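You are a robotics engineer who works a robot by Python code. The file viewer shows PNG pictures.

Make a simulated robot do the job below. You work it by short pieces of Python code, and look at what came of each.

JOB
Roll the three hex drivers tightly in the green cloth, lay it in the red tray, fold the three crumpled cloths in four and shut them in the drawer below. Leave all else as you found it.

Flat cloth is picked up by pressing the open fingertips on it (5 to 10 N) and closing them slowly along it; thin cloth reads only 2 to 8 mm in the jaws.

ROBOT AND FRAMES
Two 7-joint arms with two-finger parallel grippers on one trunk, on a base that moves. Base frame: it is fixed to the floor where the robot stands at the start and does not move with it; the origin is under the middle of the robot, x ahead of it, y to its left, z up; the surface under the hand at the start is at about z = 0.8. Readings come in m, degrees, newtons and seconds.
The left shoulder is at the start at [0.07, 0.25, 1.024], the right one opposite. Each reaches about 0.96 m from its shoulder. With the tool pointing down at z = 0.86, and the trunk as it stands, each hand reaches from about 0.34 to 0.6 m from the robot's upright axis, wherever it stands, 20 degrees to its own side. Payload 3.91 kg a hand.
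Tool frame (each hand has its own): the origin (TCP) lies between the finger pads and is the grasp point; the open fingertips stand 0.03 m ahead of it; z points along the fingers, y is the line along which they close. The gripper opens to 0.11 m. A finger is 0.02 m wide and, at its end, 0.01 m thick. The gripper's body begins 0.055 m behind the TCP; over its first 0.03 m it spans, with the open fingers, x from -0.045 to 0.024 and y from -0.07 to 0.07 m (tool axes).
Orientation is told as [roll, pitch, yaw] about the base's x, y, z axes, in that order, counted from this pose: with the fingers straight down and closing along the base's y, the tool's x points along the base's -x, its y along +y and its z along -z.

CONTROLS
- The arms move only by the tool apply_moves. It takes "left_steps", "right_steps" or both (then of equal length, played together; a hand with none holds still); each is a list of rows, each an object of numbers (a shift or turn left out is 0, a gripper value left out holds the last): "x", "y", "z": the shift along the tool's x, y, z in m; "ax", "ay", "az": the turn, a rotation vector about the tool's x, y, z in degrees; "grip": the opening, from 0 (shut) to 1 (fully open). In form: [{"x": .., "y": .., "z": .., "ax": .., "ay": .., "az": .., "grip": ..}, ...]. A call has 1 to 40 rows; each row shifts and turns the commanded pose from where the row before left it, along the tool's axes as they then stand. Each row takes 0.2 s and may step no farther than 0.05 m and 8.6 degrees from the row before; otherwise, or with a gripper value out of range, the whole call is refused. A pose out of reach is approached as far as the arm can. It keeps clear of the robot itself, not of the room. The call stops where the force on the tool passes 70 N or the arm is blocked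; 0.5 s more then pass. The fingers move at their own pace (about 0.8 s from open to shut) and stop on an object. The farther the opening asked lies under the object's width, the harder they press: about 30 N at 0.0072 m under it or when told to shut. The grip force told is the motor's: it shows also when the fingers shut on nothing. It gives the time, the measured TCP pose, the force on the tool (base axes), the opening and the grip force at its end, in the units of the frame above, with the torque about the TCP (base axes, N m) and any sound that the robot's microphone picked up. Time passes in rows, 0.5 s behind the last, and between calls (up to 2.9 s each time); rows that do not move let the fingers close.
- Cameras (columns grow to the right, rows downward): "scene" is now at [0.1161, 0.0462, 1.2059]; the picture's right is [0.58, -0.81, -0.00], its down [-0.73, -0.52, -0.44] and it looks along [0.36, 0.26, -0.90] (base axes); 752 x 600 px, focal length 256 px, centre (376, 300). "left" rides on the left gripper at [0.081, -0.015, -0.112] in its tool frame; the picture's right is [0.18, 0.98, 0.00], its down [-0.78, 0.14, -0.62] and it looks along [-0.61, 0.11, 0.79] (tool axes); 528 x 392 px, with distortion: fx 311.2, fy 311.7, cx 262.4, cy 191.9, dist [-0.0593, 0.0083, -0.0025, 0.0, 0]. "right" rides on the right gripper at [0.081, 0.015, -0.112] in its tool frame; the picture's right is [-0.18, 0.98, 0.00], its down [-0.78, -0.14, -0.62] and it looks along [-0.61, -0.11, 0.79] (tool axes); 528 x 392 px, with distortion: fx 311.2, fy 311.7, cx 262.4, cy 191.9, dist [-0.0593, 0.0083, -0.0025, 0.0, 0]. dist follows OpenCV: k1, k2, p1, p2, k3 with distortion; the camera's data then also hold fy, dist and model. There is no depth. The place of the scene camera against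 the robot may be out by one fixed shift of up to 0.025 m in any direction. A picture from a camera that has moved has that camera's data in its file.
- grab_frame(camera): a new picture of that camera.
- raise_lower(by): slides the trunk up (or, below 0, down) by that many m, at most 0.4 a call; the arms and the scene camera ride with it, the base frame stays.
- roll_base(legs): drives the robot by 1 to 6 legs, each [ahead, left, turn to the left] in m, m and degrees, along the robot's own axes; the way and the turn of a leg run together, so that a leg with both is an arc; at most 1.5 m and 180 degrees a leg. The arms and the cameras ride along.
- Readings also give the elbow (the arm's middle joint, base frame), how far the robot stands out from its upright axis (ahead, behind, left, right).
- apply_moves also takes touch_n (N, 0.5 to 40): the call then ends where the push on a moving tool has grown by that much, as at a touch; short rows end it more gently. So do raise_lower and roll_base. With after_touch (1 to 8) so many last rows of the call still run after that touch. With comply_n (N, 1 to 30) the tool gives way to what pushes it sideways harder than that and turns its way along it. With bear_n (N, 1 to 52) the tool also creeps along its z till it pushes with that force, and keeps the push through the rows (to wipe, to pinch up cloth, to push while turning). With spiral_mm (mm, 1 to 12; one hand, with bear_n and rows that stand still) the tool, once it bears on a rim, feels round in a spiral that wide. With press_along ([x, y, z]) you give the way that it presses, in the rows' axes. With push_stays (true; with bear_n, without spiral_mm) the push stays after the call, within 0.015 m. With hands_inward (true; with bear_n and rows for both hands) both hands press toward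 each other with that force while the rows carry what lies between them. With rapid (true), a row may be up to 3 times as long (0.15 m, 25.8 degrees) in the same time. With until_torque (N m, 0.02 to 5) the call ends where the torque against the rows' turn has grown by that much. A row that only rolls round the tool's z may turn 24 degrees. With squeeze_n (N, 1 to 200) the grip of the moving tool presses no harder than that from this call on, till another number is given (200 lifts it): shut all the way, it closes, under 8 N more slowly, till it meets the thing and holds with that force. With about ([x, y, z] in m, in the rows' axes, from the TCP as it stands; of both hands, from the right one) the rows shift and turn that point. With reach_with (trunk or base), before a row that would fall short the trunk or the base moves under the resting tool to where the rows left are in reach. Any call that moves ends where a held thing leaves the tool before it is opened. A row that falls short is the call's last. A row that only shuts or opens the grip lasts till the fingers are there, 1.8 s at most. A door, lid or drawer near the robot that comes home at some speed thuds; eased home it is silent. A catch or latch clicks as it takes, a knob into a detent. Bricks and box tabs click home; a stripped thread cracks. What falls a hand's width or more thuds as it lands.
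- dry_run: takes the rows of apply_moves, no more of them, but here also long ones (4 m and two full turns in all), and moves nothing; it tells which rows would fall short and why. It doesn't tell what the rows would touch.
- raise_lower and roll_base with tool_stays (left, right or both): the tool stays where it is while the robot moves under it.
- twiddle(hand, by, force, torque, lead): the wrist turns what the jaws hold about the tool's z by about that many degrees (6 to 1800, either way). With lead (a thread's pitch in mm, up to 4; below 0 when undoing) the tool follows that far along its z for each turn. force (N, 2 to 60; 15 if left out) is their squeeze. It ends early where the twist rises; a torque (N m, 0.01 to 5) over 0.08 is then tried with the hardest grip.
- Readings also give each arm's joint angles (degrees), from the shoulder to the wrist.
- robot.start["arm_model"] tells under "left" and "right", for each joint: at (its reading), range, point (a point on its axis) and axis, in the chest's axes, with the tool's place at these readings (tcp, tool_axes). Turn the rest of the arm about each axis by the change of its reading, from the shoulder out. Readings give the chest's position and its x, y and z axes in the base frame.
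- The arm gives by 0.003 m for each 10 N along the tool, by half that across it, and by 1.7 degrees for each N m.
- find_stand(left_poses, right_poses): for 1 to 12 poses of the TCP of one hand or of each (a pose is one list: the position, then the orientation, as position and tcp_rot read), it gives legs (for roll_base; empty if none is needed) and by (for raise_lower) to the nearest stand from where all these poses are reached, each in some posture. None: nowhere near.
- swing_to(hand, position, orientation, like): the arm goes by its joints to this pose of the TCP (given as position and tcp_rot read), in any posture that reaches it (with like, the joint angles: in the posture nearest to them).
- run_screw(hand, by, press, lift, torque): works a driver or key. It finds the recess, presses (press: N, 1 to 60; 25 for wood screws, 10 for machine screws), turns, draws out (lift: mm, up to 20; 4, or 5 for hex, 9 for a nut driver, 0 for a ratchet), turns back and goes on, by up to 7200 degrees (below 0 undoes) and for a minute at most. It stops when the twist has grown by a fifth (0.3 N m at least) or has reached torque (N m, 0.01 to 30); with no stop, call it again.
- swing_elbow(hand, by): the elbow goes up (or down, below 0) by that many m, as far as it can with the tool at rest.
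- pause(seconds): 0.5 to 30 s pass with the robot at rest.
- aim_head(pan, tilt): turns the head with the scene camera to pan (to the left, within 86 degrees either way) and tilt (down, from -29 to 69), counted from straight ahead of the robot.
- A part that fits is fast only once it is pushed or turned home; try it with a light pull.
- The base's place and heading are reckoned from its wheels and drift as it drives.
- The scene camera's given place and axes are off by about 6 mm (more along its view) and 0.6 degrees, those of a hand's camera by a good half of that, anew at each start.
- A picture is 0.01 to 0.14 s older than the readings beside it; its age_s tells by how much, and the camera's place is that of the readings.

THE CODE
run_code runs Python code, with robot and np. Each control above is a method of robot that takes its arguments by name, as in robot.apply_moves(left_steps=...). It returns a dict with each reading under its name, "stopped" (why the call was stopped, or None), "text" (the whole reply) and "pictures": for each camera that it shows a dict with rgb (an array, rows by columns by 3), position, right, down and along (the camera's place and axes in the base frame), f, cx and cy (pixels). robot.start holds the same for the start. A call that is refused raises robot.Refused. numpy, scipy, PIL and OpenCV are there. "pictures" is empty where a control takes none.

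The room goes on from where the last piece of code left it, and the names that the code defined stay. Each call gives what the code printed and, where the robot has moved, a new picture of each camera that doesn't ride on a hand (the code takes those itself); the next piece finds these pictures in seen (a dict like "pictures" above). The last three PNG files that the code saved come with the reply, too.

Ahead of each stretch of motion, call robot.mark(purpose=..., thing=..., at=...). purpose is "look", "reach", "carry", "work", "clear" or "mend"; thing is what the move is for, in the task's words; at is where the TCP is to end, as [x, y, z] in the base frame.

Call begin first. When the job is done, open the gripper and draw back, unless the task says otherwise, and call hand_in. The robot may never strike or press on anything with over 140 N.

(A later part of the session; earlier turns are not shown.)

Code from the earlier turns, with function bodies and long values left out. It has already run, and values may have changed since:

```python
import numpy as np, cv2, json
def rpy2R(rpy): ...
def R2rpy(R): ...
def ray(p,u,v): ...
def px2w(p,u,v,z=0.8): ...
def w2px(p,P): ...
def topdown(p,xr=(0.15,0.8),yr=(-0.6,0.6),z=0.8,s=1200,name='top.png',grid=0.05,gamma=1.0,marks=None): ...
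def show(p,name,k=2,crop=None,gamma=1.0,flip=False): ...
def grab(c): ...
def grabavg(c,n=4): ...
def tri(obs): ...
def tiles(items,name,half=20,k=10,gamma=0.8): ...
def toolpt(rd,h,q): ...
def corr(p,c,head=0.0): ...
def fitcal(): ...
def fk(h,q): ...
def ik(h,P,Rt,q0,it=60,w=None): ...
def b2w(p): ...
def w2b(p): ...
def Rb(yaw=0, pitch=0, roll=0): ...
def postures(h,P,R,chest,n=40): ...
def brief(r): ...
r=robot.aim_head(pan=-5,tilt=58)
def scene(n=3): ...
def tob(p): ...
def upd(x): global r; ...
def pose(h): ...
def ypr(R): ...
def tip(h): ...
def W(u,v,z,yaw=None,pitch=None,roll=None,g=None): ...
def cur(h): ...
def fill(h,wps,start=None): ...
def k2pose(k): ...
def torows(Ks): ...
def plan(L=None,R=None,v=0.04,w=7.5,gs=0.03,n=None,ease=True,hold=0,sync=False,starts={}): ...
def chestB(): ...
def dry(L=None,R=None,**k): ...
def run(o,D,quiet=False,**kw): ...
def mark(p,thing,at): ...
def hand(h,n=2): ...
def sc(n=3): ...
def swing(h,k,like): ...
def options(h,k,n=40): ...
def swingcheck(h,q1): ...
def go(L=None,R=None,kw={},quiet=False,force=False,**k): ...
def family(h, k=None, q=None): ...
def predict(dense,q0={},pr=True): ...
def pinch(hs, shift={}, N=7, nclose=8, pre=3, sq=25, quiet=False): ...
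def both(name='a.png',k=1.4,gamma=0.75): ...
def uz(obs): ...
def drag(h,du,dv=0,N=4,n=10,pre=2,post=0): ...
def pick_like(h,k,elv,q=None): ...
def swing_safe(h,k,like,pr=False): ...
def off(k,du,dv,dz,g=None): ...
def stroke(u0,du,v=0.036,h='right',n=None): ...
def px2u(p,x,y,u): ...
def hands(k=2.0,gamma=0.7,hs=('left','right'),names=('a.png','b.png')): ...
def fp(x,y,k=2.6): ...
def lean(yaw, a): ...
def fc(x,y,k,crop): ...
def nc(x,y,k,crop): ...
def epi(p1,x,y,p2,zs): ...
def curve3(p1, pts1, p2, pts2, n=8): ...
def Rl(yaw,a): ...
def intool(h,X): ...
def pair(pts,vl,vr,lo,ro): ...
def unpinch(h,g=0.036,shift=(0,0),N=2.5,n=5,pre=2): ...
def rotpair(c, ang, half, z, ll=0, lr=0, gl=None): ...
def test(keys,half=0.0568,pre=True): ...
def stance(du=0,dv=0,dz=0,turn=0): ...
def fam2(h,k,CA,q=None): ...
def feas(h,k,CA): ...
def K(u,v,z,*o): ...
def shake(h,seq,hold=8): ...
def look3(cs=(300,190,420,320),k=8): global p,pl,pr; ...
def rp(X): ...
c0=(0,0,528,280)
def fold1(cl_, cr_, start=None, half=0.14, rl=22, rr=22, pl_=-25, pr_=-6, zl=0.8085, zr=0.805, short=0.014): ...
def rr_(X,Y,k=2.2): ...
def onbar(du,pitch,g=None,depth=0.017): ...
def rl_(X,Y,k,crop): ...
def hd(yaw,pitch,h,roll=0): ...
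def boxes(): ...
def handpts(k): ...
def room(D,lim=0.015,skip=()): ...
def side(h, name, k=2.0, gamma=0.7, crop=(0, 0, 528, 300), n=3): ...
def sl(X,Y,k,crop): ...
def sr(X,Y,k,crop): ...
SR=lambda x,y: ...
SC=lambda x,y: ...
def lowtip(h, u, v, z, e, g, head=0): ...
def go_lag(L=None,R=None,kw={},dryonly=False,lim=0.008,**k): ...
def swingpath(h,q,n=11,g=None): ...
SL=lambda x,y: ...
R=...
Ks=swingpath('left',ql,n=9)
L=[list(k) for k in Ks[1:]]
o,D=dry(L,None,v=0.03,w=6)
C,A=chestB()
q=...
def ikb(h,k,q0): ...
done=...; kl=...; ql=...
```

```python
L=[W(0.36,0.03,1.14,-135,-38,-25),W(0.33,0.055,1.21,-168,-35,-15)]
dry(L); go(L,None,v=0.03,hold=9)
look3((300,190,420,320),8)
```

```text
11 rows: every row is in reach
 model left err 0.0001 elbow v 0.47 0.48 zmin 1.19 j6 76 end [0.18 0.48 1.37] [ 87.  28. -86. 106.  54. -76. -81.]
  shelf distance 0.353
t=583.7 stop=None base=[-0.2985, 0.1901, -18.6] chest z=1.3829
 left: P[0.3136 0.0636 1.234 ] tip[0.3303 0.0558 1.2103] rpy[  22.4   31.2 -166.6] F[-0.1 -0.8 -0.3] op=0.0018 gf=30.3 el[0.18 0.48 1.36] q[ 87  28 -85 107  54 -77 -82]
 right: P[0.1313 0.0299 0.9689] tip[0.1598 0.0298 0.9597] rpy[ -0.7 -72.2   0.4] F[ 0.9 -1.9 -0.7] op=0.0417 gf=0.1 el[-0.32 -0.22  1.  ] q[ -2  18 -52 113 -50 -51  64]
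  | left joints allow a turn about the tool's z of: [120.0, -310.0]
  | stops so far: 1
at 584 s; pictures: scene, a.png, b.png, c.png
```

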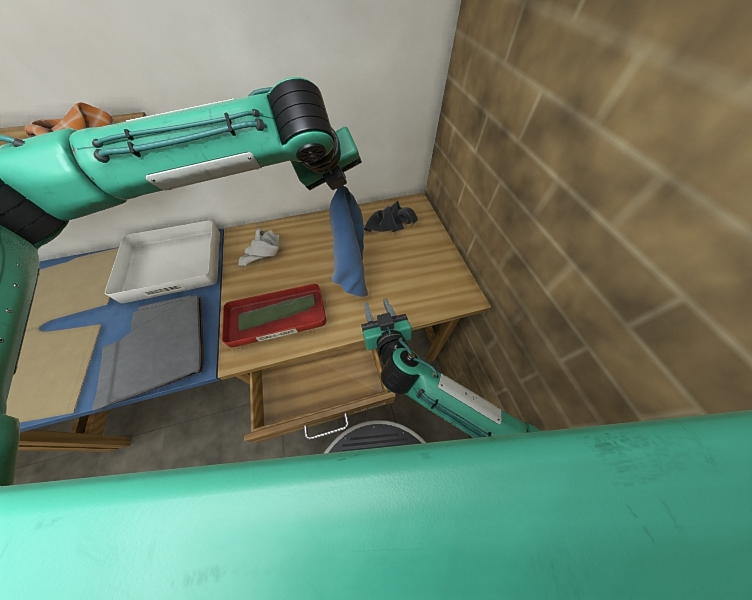

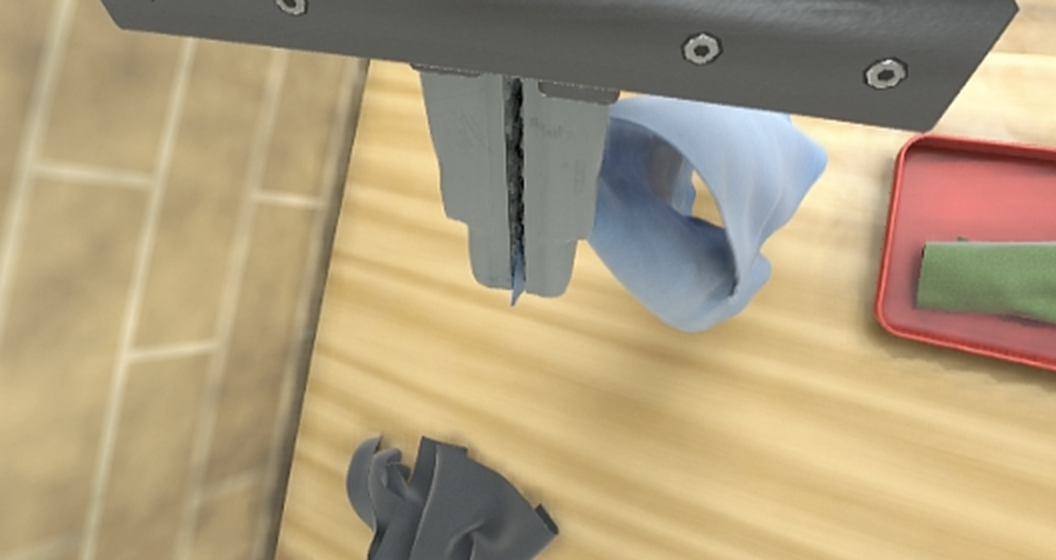

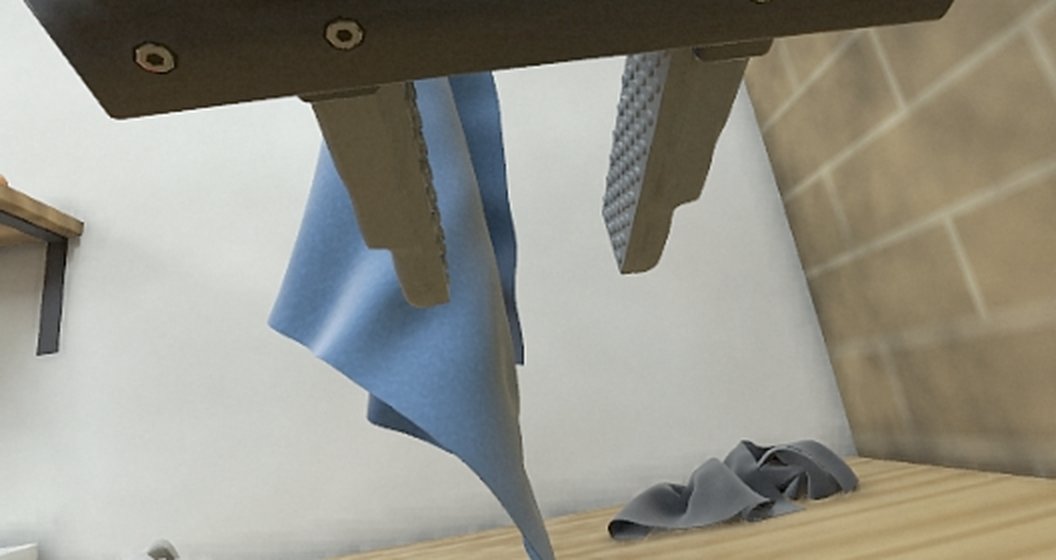

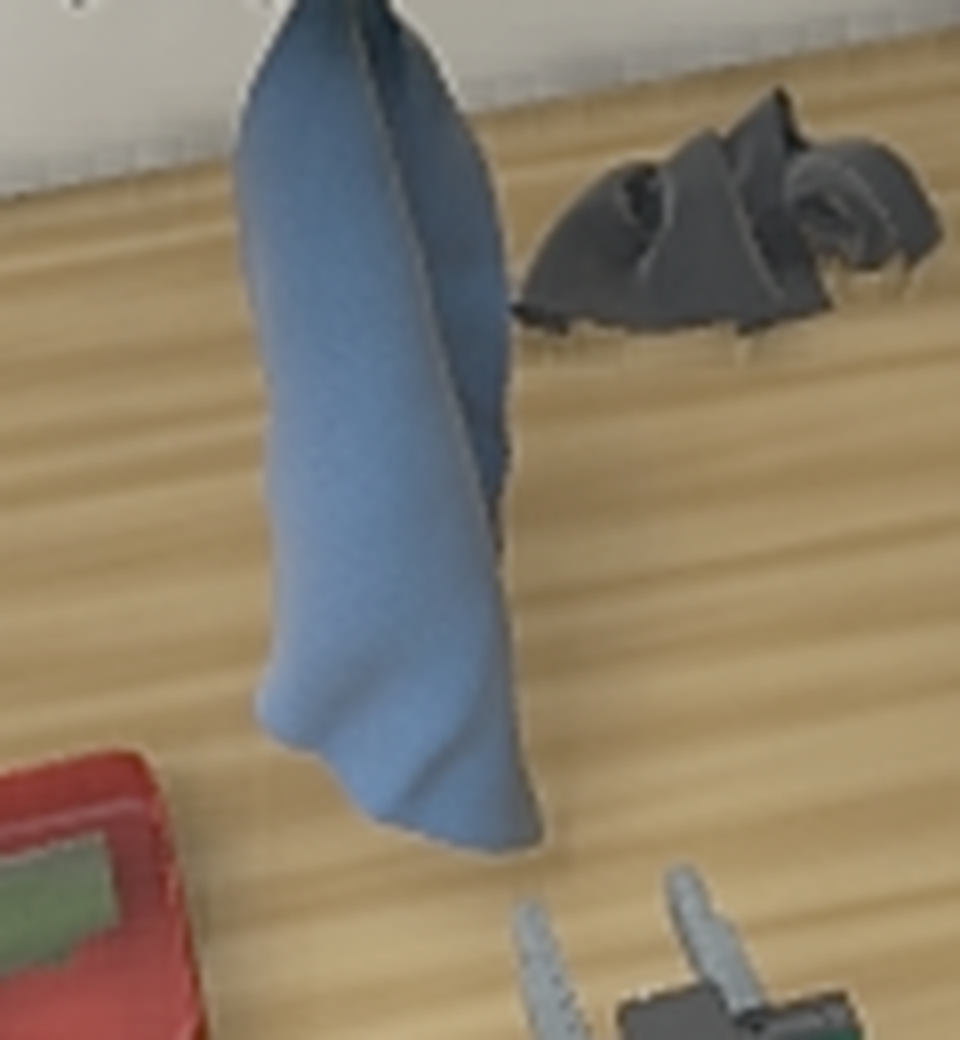

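```python
pl=hand('left',4); pr=hand('right',4); p=sc(8)
cl=(105,105,245,245); cr=(240,0,400,220); cs=(320,180,380,305)
show(pl,'a.png',k=7,gamma=1.1,flip=True,crop=cl); show(pr,'b.png',k=4.5,gamma=0.6,flip=True,crop=cr)
print('flute',tri([(pl,*fc(827,160,2,c0)),(pr,*fc(268,325,2,c0))]))
print('?',tri([(pl,*fc(771,270,2,c0)),(pr,*fc(367,420,2,c0))]))
for z in (0.93,0.96,0.99,1.02):
    X=px2w(pl,*fc(732,297,2,c0),z); print(X.round(3),np.linalg.norm(X-tip('left')).round(3),((np.array(cr[2:])-w2px(pr,X))*4.5).round())
d=ray(pr,*fc(523,365,2,c0)); o_=np.array(pr['position'])
for u in (0.28,0.32,0.36): X=o_+d*(u-o_[0])/d[0]; print('right flap corner?',X.round(3),np.linalg.norm(X-tip('left')).round(3),((np.array(cl[2:])-w2px(pl,X))*7).round(),((w2px(p,X)-[300,190])*8).round())
```

```text
flute (array([0.25567624, 0.12617813, 0.9704358 ]), [array([-3.4,  0.7]), array([-4.9,  0.3])])
? (array([0.32483432, 0.10274264, 0.93016985]), [array([-3.4,  0. ]), array([-4.3,  1. ])])
[0.347 0.077 0.93 ] 0.282 [396. 651.]
[0.345 0.08  0.96 ] 0.252 [367. 522.]
[0.343 0.084 0.99 ] 0.222 [340. 398.]
[0.341 0.087 1.02 ] 0.193 [314. 279.]
right flap corner? [0.28  0.03  0.941] 0.275 [378. 399.] [505. 664.]
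right flap corner? [0.32  0.028 0.943] 0.269 [331. 602.] [484. 579.]
right flap corner? [0.36  0.026 0.945] 0.268 [284. 808.] [464. 498.]
at 584 s; pictures: a.png, b.png
```

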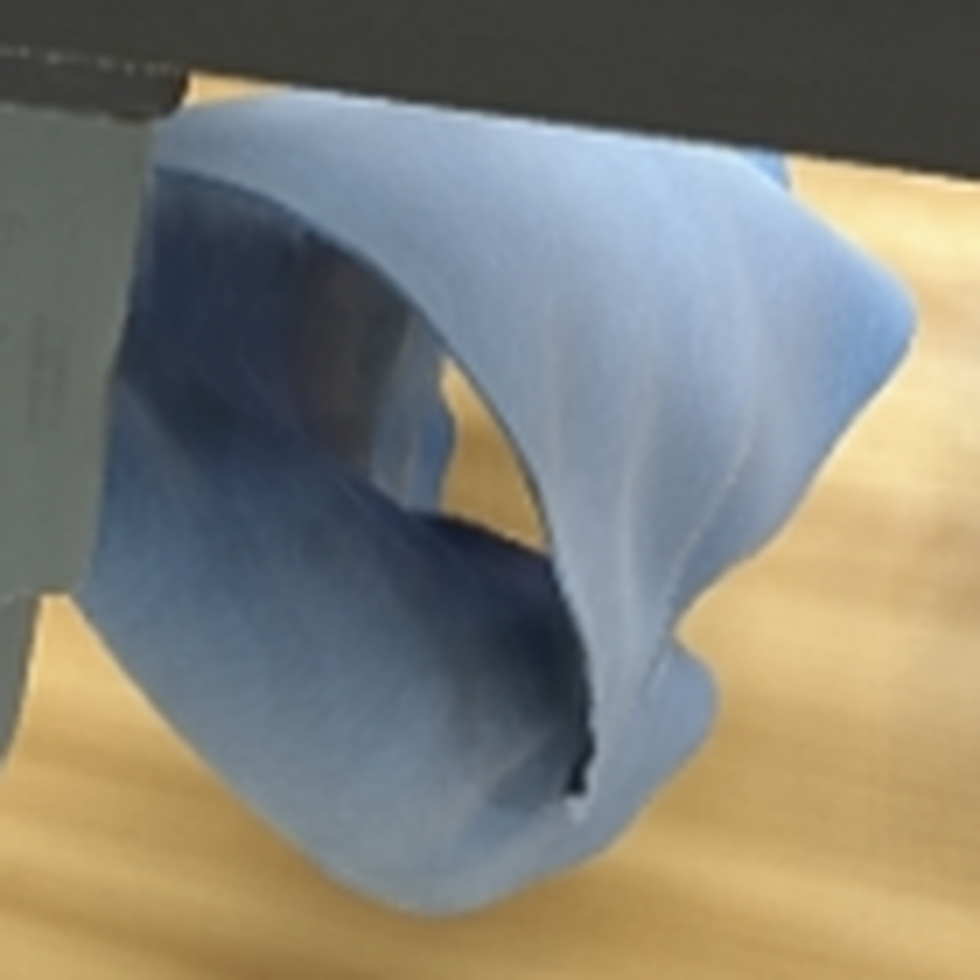

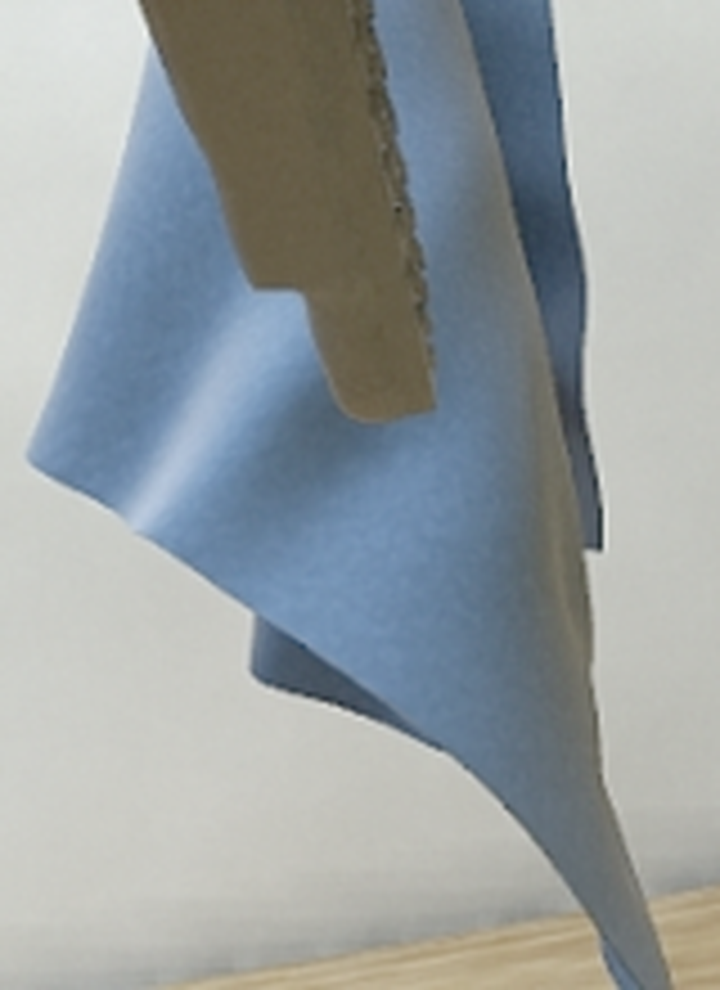

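```python
L=[W(0.35,0.055,1.215,-176,-62,-4)]
dry(L); go(L,None,w=7,quiet=True)
mark('work','blue cloth (shake it open)',[0.35,0.055,1.215])
shake('left',[(0,0,-0.11),(0,0,0.0),(0,0,-0.11),(0,0,0.0)],hold=12)
look3((300,190,420,320),8)
```

```text
6 rows: every row is in reach
 model left err 0.0 elbow v 0.44 0.48 zmin 1.36 j6 89 end [0.19 0.44 1.37] [ 89.  22. -99. 109.  24. -89. -75.]
  shelf distance 0.363
t=589.5 stop=None base=[-0.2985, 0.1901, -18.6] chest z=1.3834
 left: P[0.3238 0.0572 1.2285] tip[0.3502 0.055  1.2145] rpy[  11.8   61.5 -171.4] F[-0.1 -0.7 -0.2] op=0.0018 gf=29.7 el[0.19 0.44 1.37] q[ 89  22 -99 109  24 -89 -75]
 right: P[0.1313 0.0297 0.9689] tip[0.1599 0.0296 0.9597] rpy[ -0.6 -72.2   0.3] F[ 0.4 -1.6 -0.9] op=0.0417 gf=0.0 el[-0.32 -0.22  1.  ] q[ -2  18 -52 113 -50 -51  64]
  | left joints allow a turn about the tool's z of: [140.0, -260.0]
  | stops so far: 1
at 591 s; pictures: scene, a.png, b.png, c.png
```

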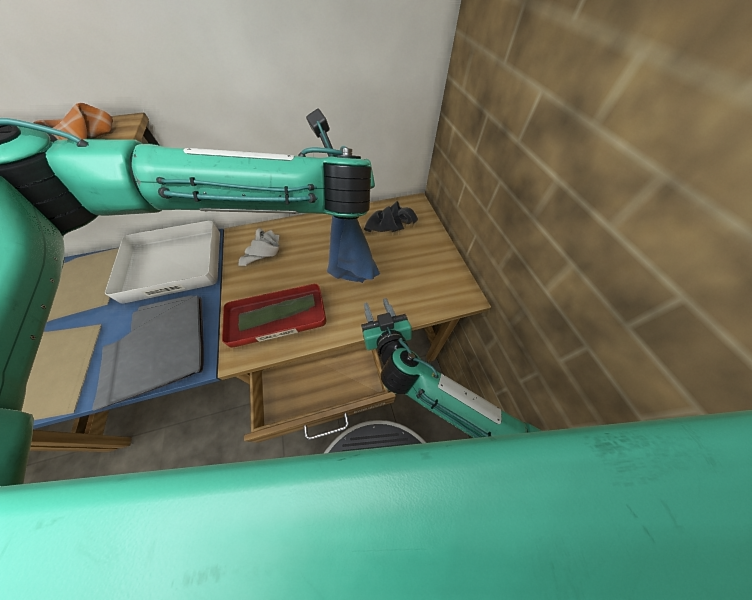

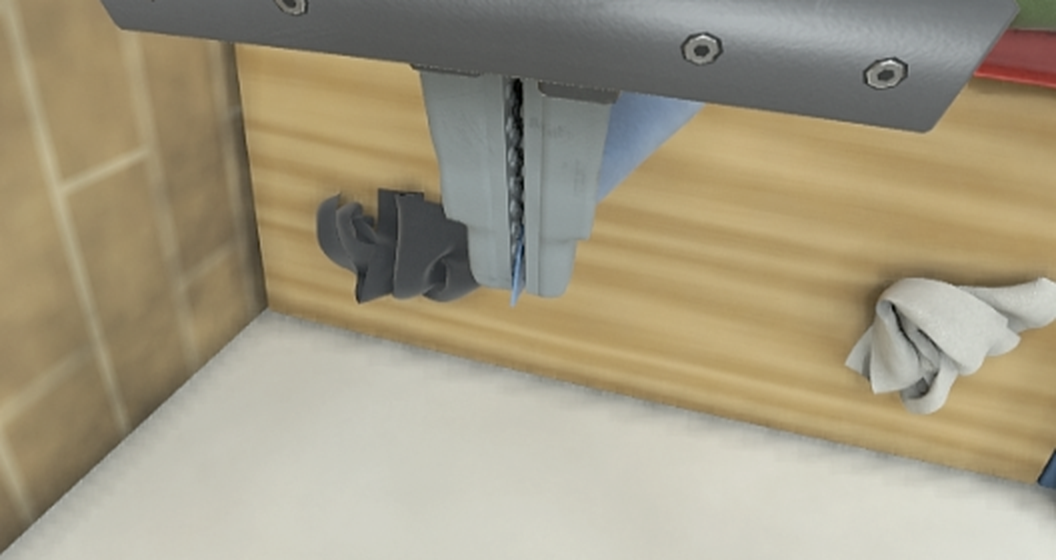

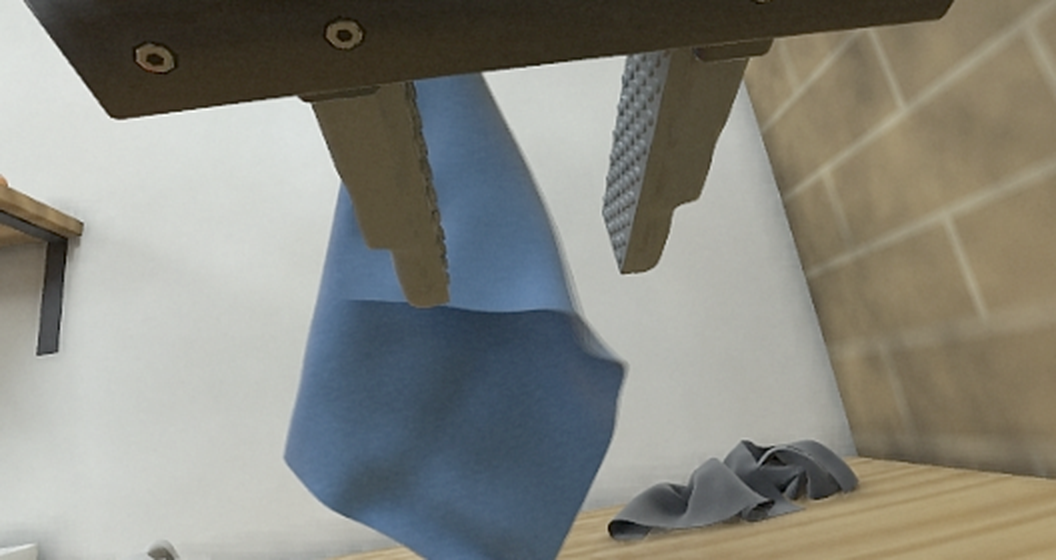

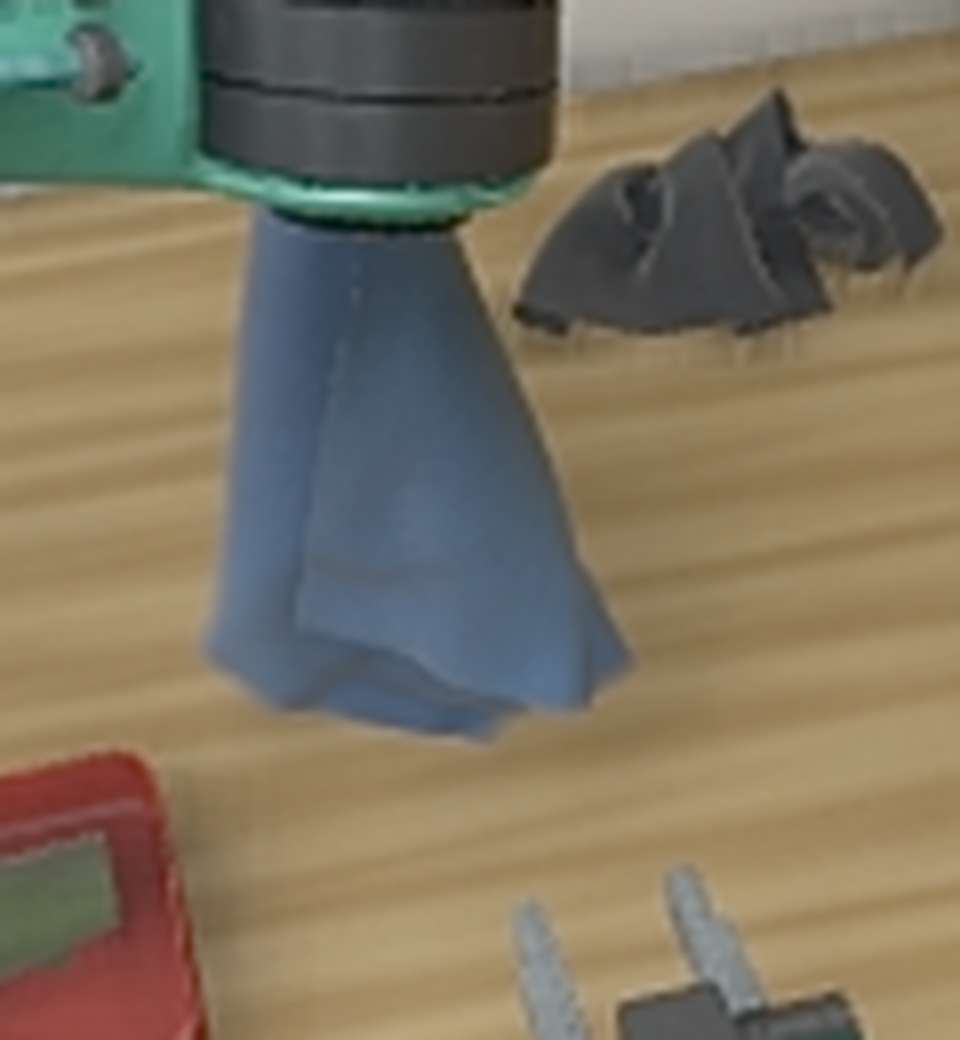

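```python
pr=hand('right',4); p=sc(8); cs=(300,190)
cr=(200,0,400,200); show(pr,'b.png',k=5,gamma=0.6,flip=True,crop=cr)
RR=lambda x,y:(pr,*fc(x,y,2,c0)); SS=lambda x,y:(p,*nc(x,y,8,cs))
print('corner',tri([RR(340,298),SS(297,628)]))
print('hem',curve3(pr,[fc(*a,2,c0) for a in [(340,298),(400,302),(490,312),(565,312),(590,352),(625,365)]],p,[nc(*a,8,cs) for a in [(297,628),(400,652),(470,695),(560,712),(590,700),(632,660)]],8).round(3))
print('left fold',tri([RR(285,457),SS(205,652)]),tri([RR(330,510),SS(285,710)]))
```

```text
corner (array([0.28277302, 0.10451259, 0.98306593]), [array([-2.2,  0.6]), array([-0.6,  0.3])])
hem [[ 0.283  0.105  0.983  1.616]
 [ 0.278  0.086  0.978  0.036]
 [ 0.27   0.067  0.971  0.063]
 [ 0.253  0.048  0.964  0.035]
 [ 0.247  0.031  0.959  0.05 ]
 [ 0.243  0.014  0.956  0.003]
 [ 0.254  0.005  0.943  0.126]
 [ 0.271 -0.013  0.933  0.092]]
left fold (array([0.33004107, 0.14227637, 0.92061629]), [array([-6.2,  2.5]), array([-1.6,  1.1])]) (array([0.31347597, 0.11802491, 0.89563154]), [array([-7.,  3.]), array([-1.7,  1.1])])
at 593 s; pictures: b.png
```

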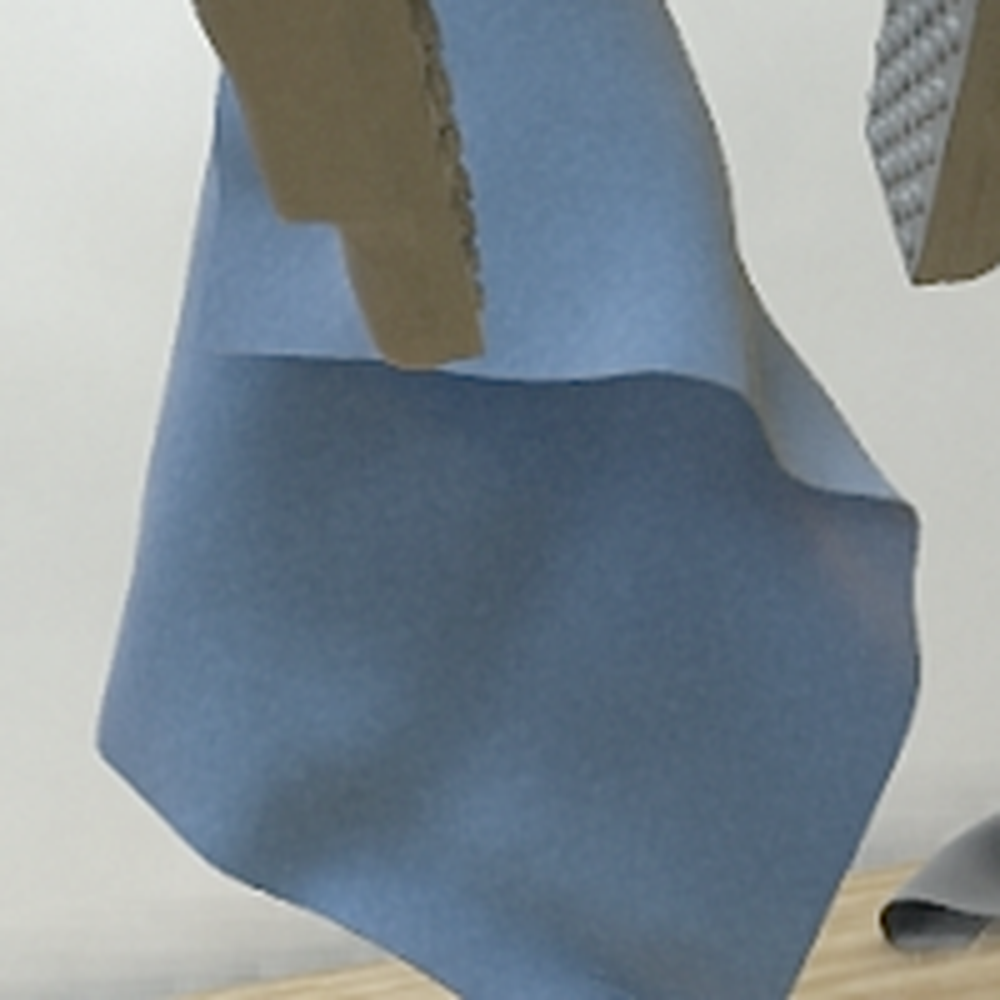

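```python
L=[W(0.35,0.04,1.215,*hd(-176,-60,16,-4))]
R=[W(0.155,0.09,0.985,*lean(-30,-72)),W(0.20,0.135,1.0,*lean(-60,-74)),W(0.255,0.115,1.0,*lean(-80,-75),0.036)]
o,D=dry(L,R); room(D,0.04); print(L)
```

```text
16 rows: right hand would fall short: row 8, 9, 10, 11, 12, 13, 14, 15, 16 (row 8: the arm would meet the robot's body; short by 0.019 m and 6.0 degrees; no clear posture reaches the last pose from here; it does with the base 0.141 m ahead and 0.141 to the left; it does with the tool turned by [30.0, 1.0, 0.0] degrees about the base axes; with reach_with the robot looks for a place from which the rows are in reach)
 model left err 0.0001 elbow v 0.37 0.44 zmin 1.36 j6 103 end [0.19 0.37 1.36] [  87.   12.  -96.   99.   29. -103.  -69.]
 model right err 0.0679 elbow v -0.23 0.03 zmin 0.98 j6 114 end [-0.08  0.01  1.07] [  30.  -22.  -53.   55.  -60. -114.  100.]
  shelf distance 0.364
  left {}
  right {}
  hands apart 0.177 16
[[0.35, 0.04, 1.215, np.float64(-167.95905382327794), np.float64(-59.58597156422649), np.float64(9.850225531650068), None]]
at 593 s; pictures: scene
```

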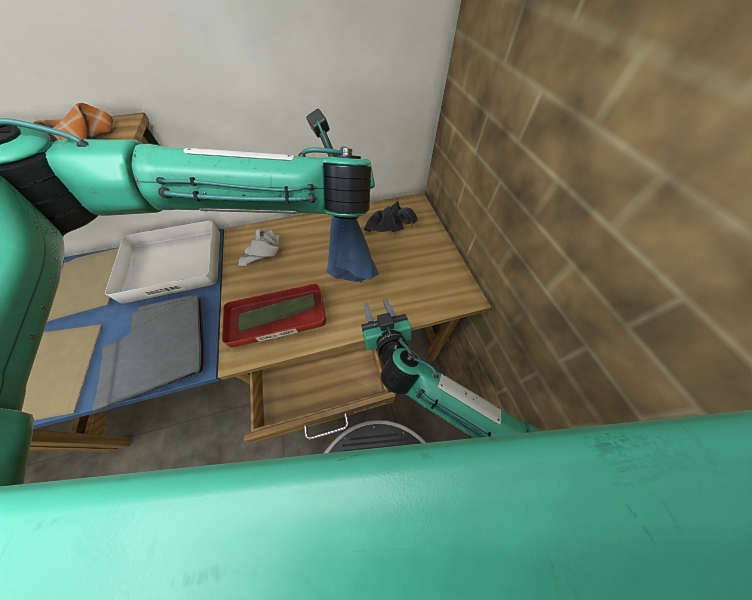

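```python
L=[W(0.335,0.03,1.215,*lean(-146,57)),W(0.32,0.01,1.21,*lean(-114,52))]
R=[W(0.16,0.02,0.985,*lean(-18,-74)),W(0.185,0.015,0.995,*lean(-36,-75),0.036)]
print(np.round(lean(-114,52)),cur('left').round(2))
o,D=dry(L,R); room(D,0.04)
```

```text
[-126.  -28.   46.] [   0.35    0.05    1.21 -175.9   -62.07   -4.22    0.  ]
13 rows: every row is in reach
 model left err 0.0001 elbow v 0.19 0.44 zmin 1.36 j6 114 end [0.14 0.19 1.45] [ 100.  -15. -116.   56.   82. -114.  -41.]
 model right err 0.0001 elbow v -0.23 -0.07 zmin 0.98 j6 76 end [-0.28 -0.07  0.99] [ -1.  -4. -47. 101. -74. -76.  72.]
  shelf distance 0.364
  left {}
  right {}
  hands apart 0.21 8
at 593 s; pictures: scene
```

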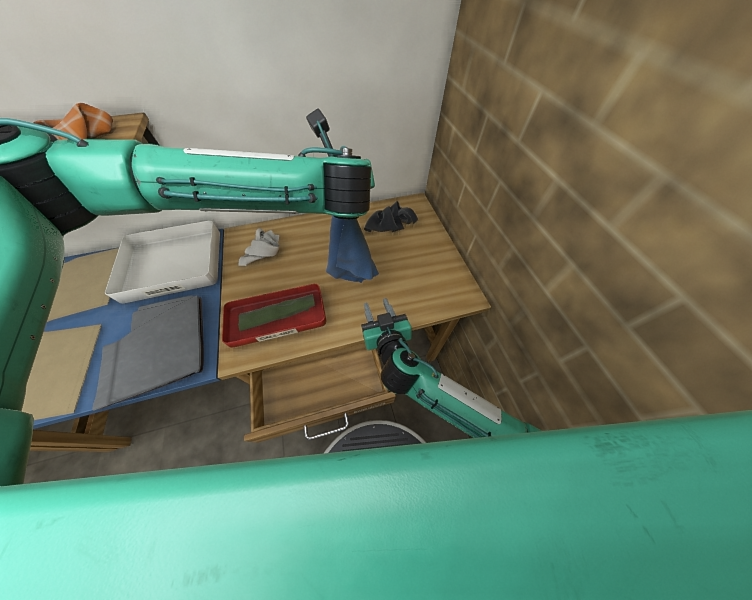

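```python
mark('reach','second corner of the blue cloth',[0.25,-0.03,0.99])
go(L,R,w=6,hold=9)
look3((320,210,440,340),8)
```

```text
t=599.1 stop=None base=[-0.2985, 0.1901, -18.6] chest z=1.3845
 left: P[ 0.3111 -0.0122  1.2285] tip[0.3207 0.0094 1.21  ] rpy[  -0.1   51.9 -114. ] F[-0.2 -0.8 -0.7] op=0.0018 gf=30.1 el[0.14 0.2  1.44] q[ 100  -14 -114   57   81 -115  -41]
 right: P[0.162  0.0336 1.0032] tip[0.1854 0.0168 0.9952] rpy[ -0.1 -74.6 -35.6] F[ 0.9 -1.  -0.6] op=0.0357 gf=0.1 el[-0.28 -0.07  0.99] q[ -1  -4 -47 101 -74 -77  72]
  | left joints allow a turn about the tool's z of: [130.0, -210.0]
  | right joints allow a turn about the tool's z of: [90.0, -270.0]
  | stops so far: 1
at 599 s; pictures: scene, a.png, b.png, c.png
```

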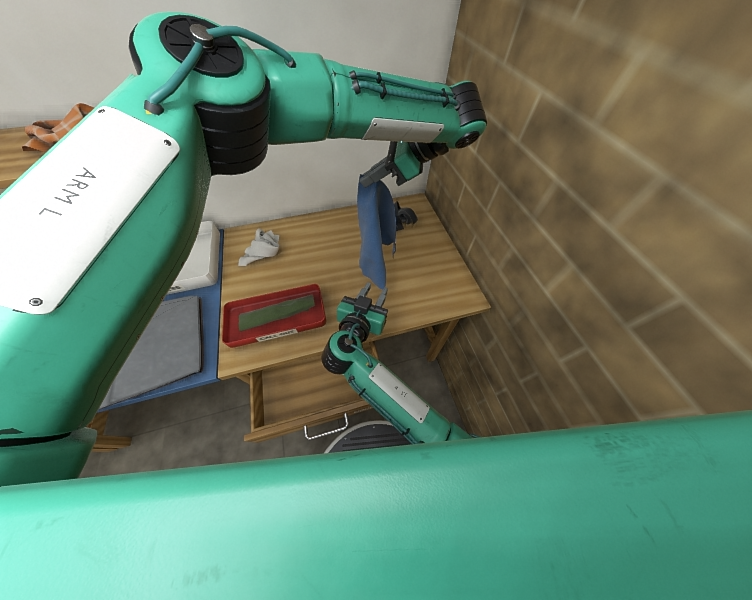

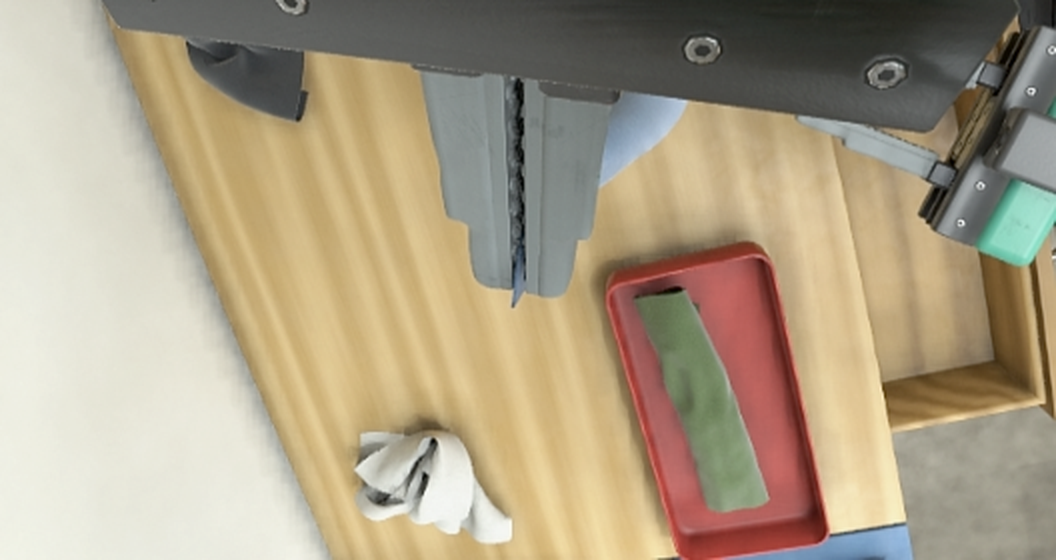

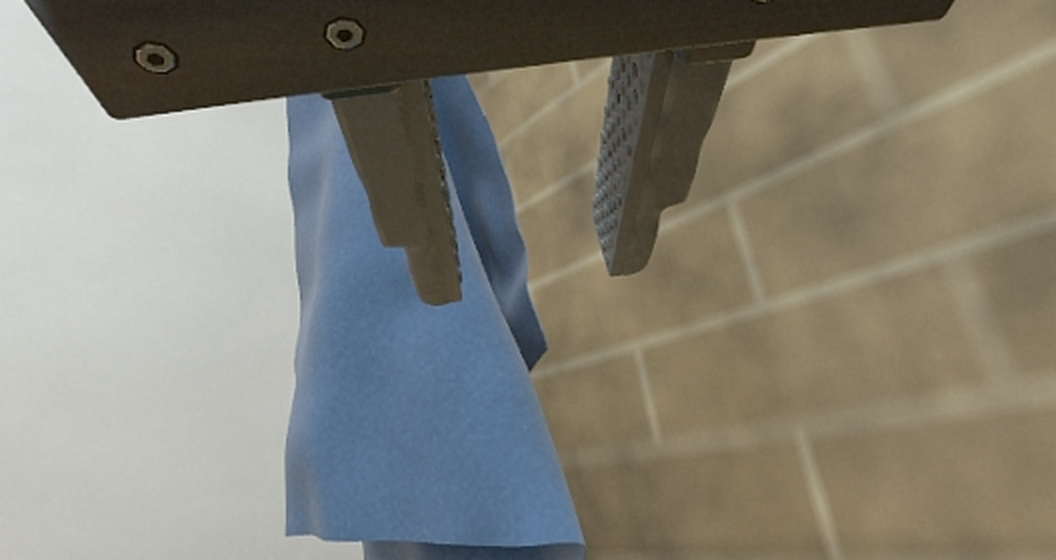

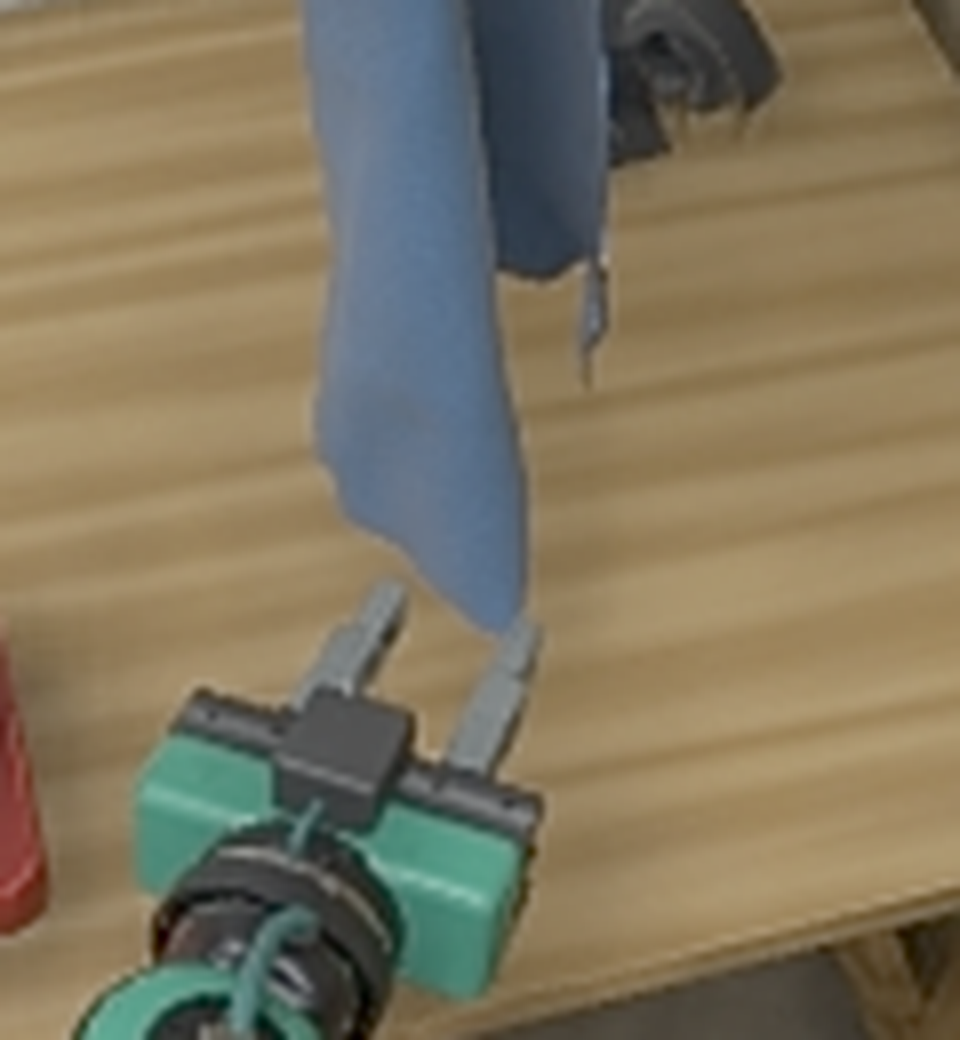

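```python
pr=hand('right',4); p=sc(8)
cr=(215,60,325,250); cs=(370,165,410,270)
show(pr,'b.png',k=5.5,gamma=0.6,flip=True,crop=cr); show(p,'c.png',k=10,crop=cs,gamma=0.7)
SS=lambda x,y:(p,*nc(x,y,8,(320,210)))
print('corner',tri([RR(547,350),SS(588,390)]))
print('hem',tri([RR(530,372),SS(585,262)]))
print('edge',curve3(pr,[fc(*a,2,c0) for a in [(547,350),(530,290),(525,245),(512,205),(495,140)]],p,[nc(*a,8,(320,210)) for a in [(588,390),(603,320),(600,255),(607,150),(607,0)]],6).round(3))
print('front flap',tri([RR(287,535),SS(322,460)]),tri([RR(583,545),SS(500,632)]))
```

```text
corner (array([ 0.273467  , -0.06034943,  0.98540057]), [array([-0.3, -0. ]), array([-0.1, -0. ])])
hem (array([ 0.3280135 , -0.08400031,  0.98448596]), [array([7. , 0.7]), array([2.1, 1.1])])
edge [[ 0.275 -0.062  0.986  0.037]
 [ 0.287 -0.069  1.007  0.046]
 [ 0.284 -0.066  1.027  0.02 ]
 [ 0.283 -0.064  1.048  0.037]
 [ 0.288 -0.066  1.072  0.011]
 [ 0.291 -0.065  1.097  0.025]]
front flap (array([0.31120391, 0.03600735, 0.93388998]), [array([-7.2,  0.6]), array([-1.6, -0.2])]) (array([ 0.22223581, -0.01472052,  0.9205173 ]), [array([1.7, 0.2]), array([0.3, 0.2])])
at 599 s; pictures: b.png, c.png
```

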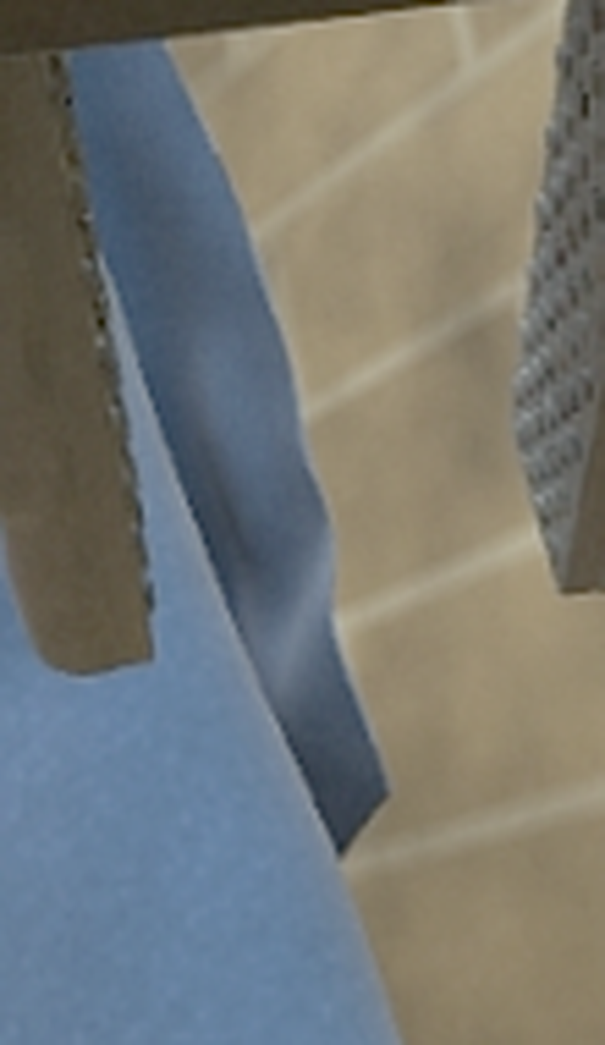

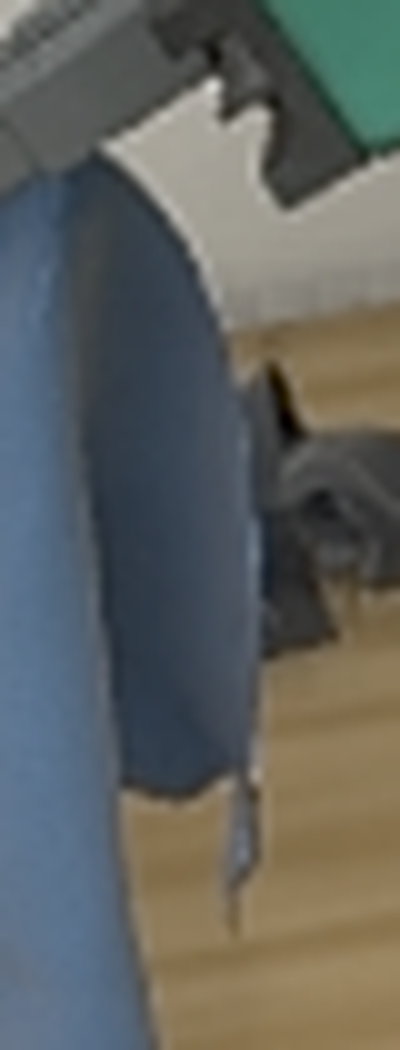

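```python
R=[W(0.19,-0.03,0.998,*lean(-18,-76),0.04),W(0.238,-0.054,0.999,*lean(-8,-77),0.042)]
dry(None,R); go(None,R,v=0.025,hold=1)
pr=hand('right',4); p=sc(8)
cr=(170,50,350,250); cs=(370,225,420,290)
show(pr,'b.png',k=5,gamma=0.6,flip=True,crop=cr); show(p,'c.png',k=14,crop=cs,gamma=0.7)
```

```text
6 rows: every row is in reach
 model right err 0.0 elbow v -0.24 -0.07 zmin 0.98 j6 77 end [-0.27 -0.24  1.  ] [  5.  19. -43. 110. -46. -50.  65.]
t=601.8 stop=None base=[-0.2985, 0.1901, -18.6] chest z=1.3834
 left: P[ 0.3107 -0.0126  1.2283] tip[0.3203 0.009  1.2098] rpy[  -0.1   51.9 -114.1] F[ 0.3 -0.7 -0.6] op=0.0018 gf=29.8 el[0.14 0.2  1.44] q[ 100  -14 -114   57   81 -115  -41]
 right: P[ 0.2089 -0.0499  1.0058] tip[ 0.2378 -0.0541  0.9992] rpy[ -0.2 -77.3  -8. ] F[ 0.7 -1.7 -0.7] op=0.0417 gf=0.0 el[-0.28 -0.24  1.  ] q[  5  19 -43 110 -47 -50  65]
  | right joints allow a turn about the tool's z of: [110.0, -310.0]
  | stops so far: 1
at 602 s; pictures: scene, b.png, c.png
```

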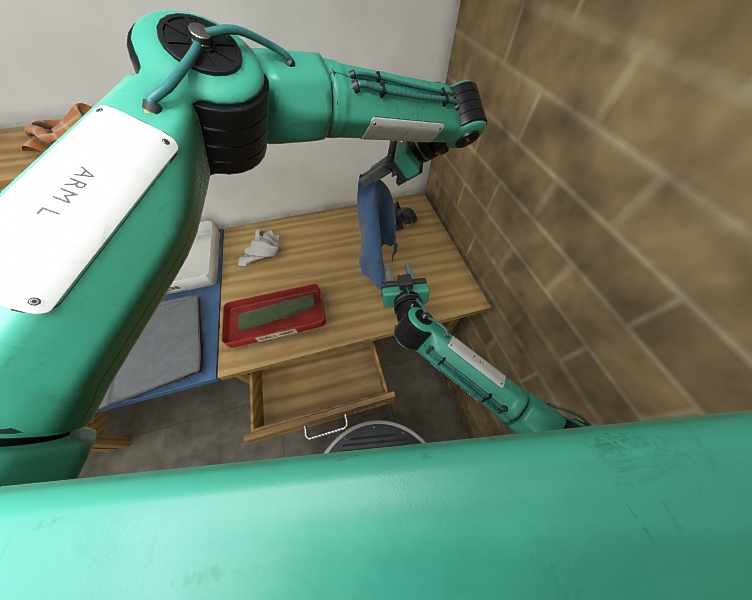

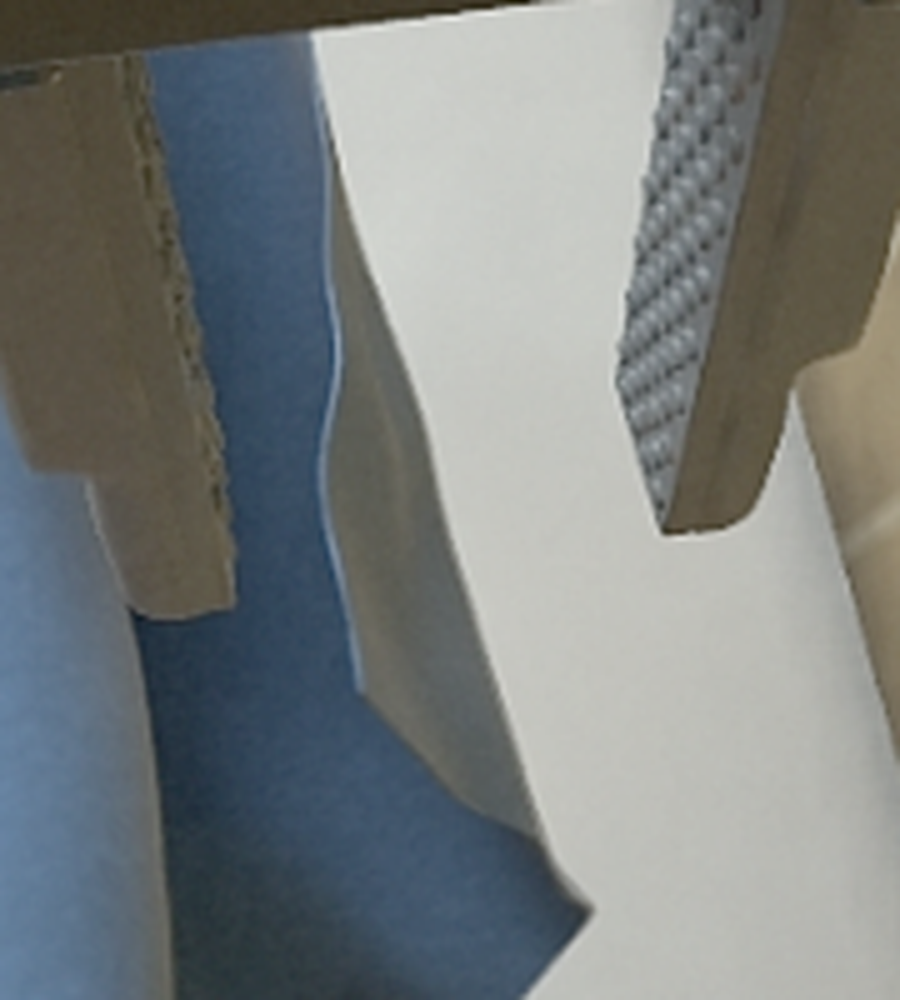

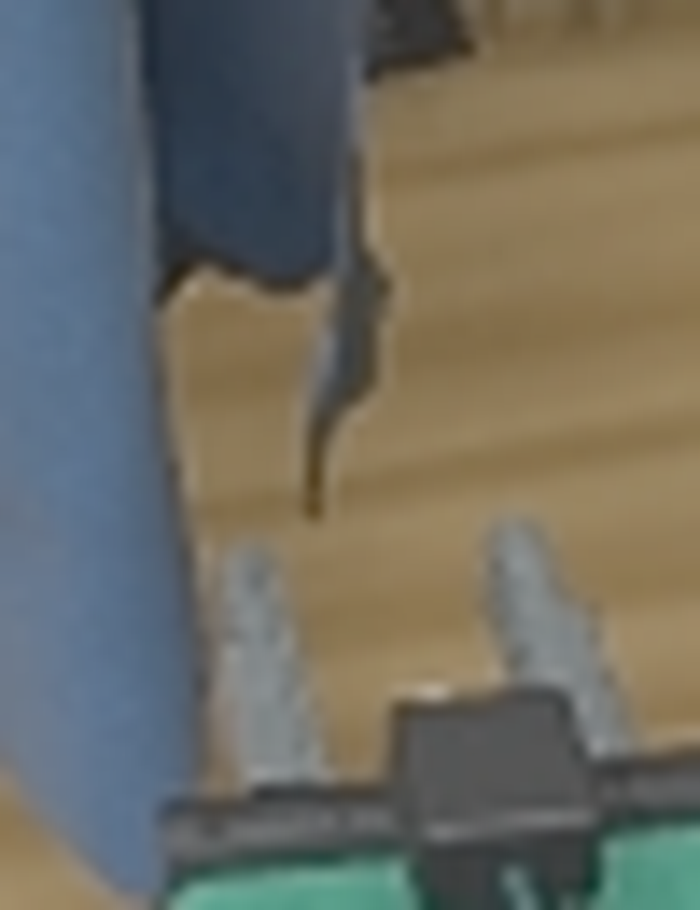

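```python
X,e=tri([(pr,*fc(360,692,5,cr)),(p,*nc(313,520,14,cs))]); print(X.round(4),e)
Y,e=tri([(pr,*fc(462,800,5,cr)),(p,*nc(368,385,14,cs))]); print(Y.round(4),e)
t=X+np.array([0.0175,-0.004,0.005]); print(t)
if abs(X[0]-0.27)<0.015:
    go(None,[W(*t,*lean(-10,-77))],v=0.018)
    pr=hand('right',2); show(pr,'a.png',k=4,gamma=0.6,flip=True,crop=cr)
    go(None,[W(*t,g=0)],n=2,hold=1)
    pr=hand('right',2); show(pr,'b.png',k=4,gamma=0.6,flip=True,crop=cr)
```

```text
[ 0.2608 -0.0498  0.9863] [array([-6.2,  2.1]), array([-1.3,  0.2])]
[ 0.2998 -0.0715  0.978 ] [array([-9.8,  3.4]), array([-2.4,  0.3])]
[ 0.27832855 -0.05382973  0.99133086]
t=603.2 stop=None base=[-0.2985, 0.1901, -18.6] chest z=1.3838
 left: P[ 0.3107 -0.0127  1.2286] tip[0.3203 0.0089 1.2101] rpy[  -0.1   51.9 -114.1] F[ 0.4 -0.8 -0.8] op=0.0018 gf=29.6 el[0.14 0.2  1.44] q[ 100  -14 -114   57   81 -115  -41]
 right: P[ 0.25   -0.0494  0.9977] tip[ 0.2788 -0.0544  0.9911] rpy[  0.2 -77.2  -9.9] F[ 0.5 -1.8 -0.5] op=0.0417 gf=0.0 el[-0.24 -0.22  1.  ] q[  9  16 -43 103 -47 -49  66]
  | right joints allow a turn about the tool's z of: [100.0, -310.0]
  | stops so far: 1
t=605.0 stop=None base=[-0.2985, 0.1901, -18.6] chest z=1.3837
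 left: P[ 0.3107 -0.0126  1.2284] tip[0.3203 0.009  1.2099] rpy[  -0.1   51.9 -114.1] F[ 0.  -0.9 -0.8] op=0.0018 gf=29.7 el[0.14 0.2  1.44] q[ 100  -14 -114   57   81 -115  -41]
 right: P[ 0.2491 -0.0486  0.998 ] tip[ 0.2779 -0.0537  0.9913] rpy[  0.8 -77.1 -11. ] F[ 0.5 -1.5 -0.5] op=0.0018 gf=30.4 el[-0.24 -0.22  1.  ] q[  9  15 -43 103 -47 -50  66]
  | right joints allow a turn about the tool's z of: [100.0, -310.0]
  | stops so far: 1
at 605 s; pictures: scene, a.png, b.png
```

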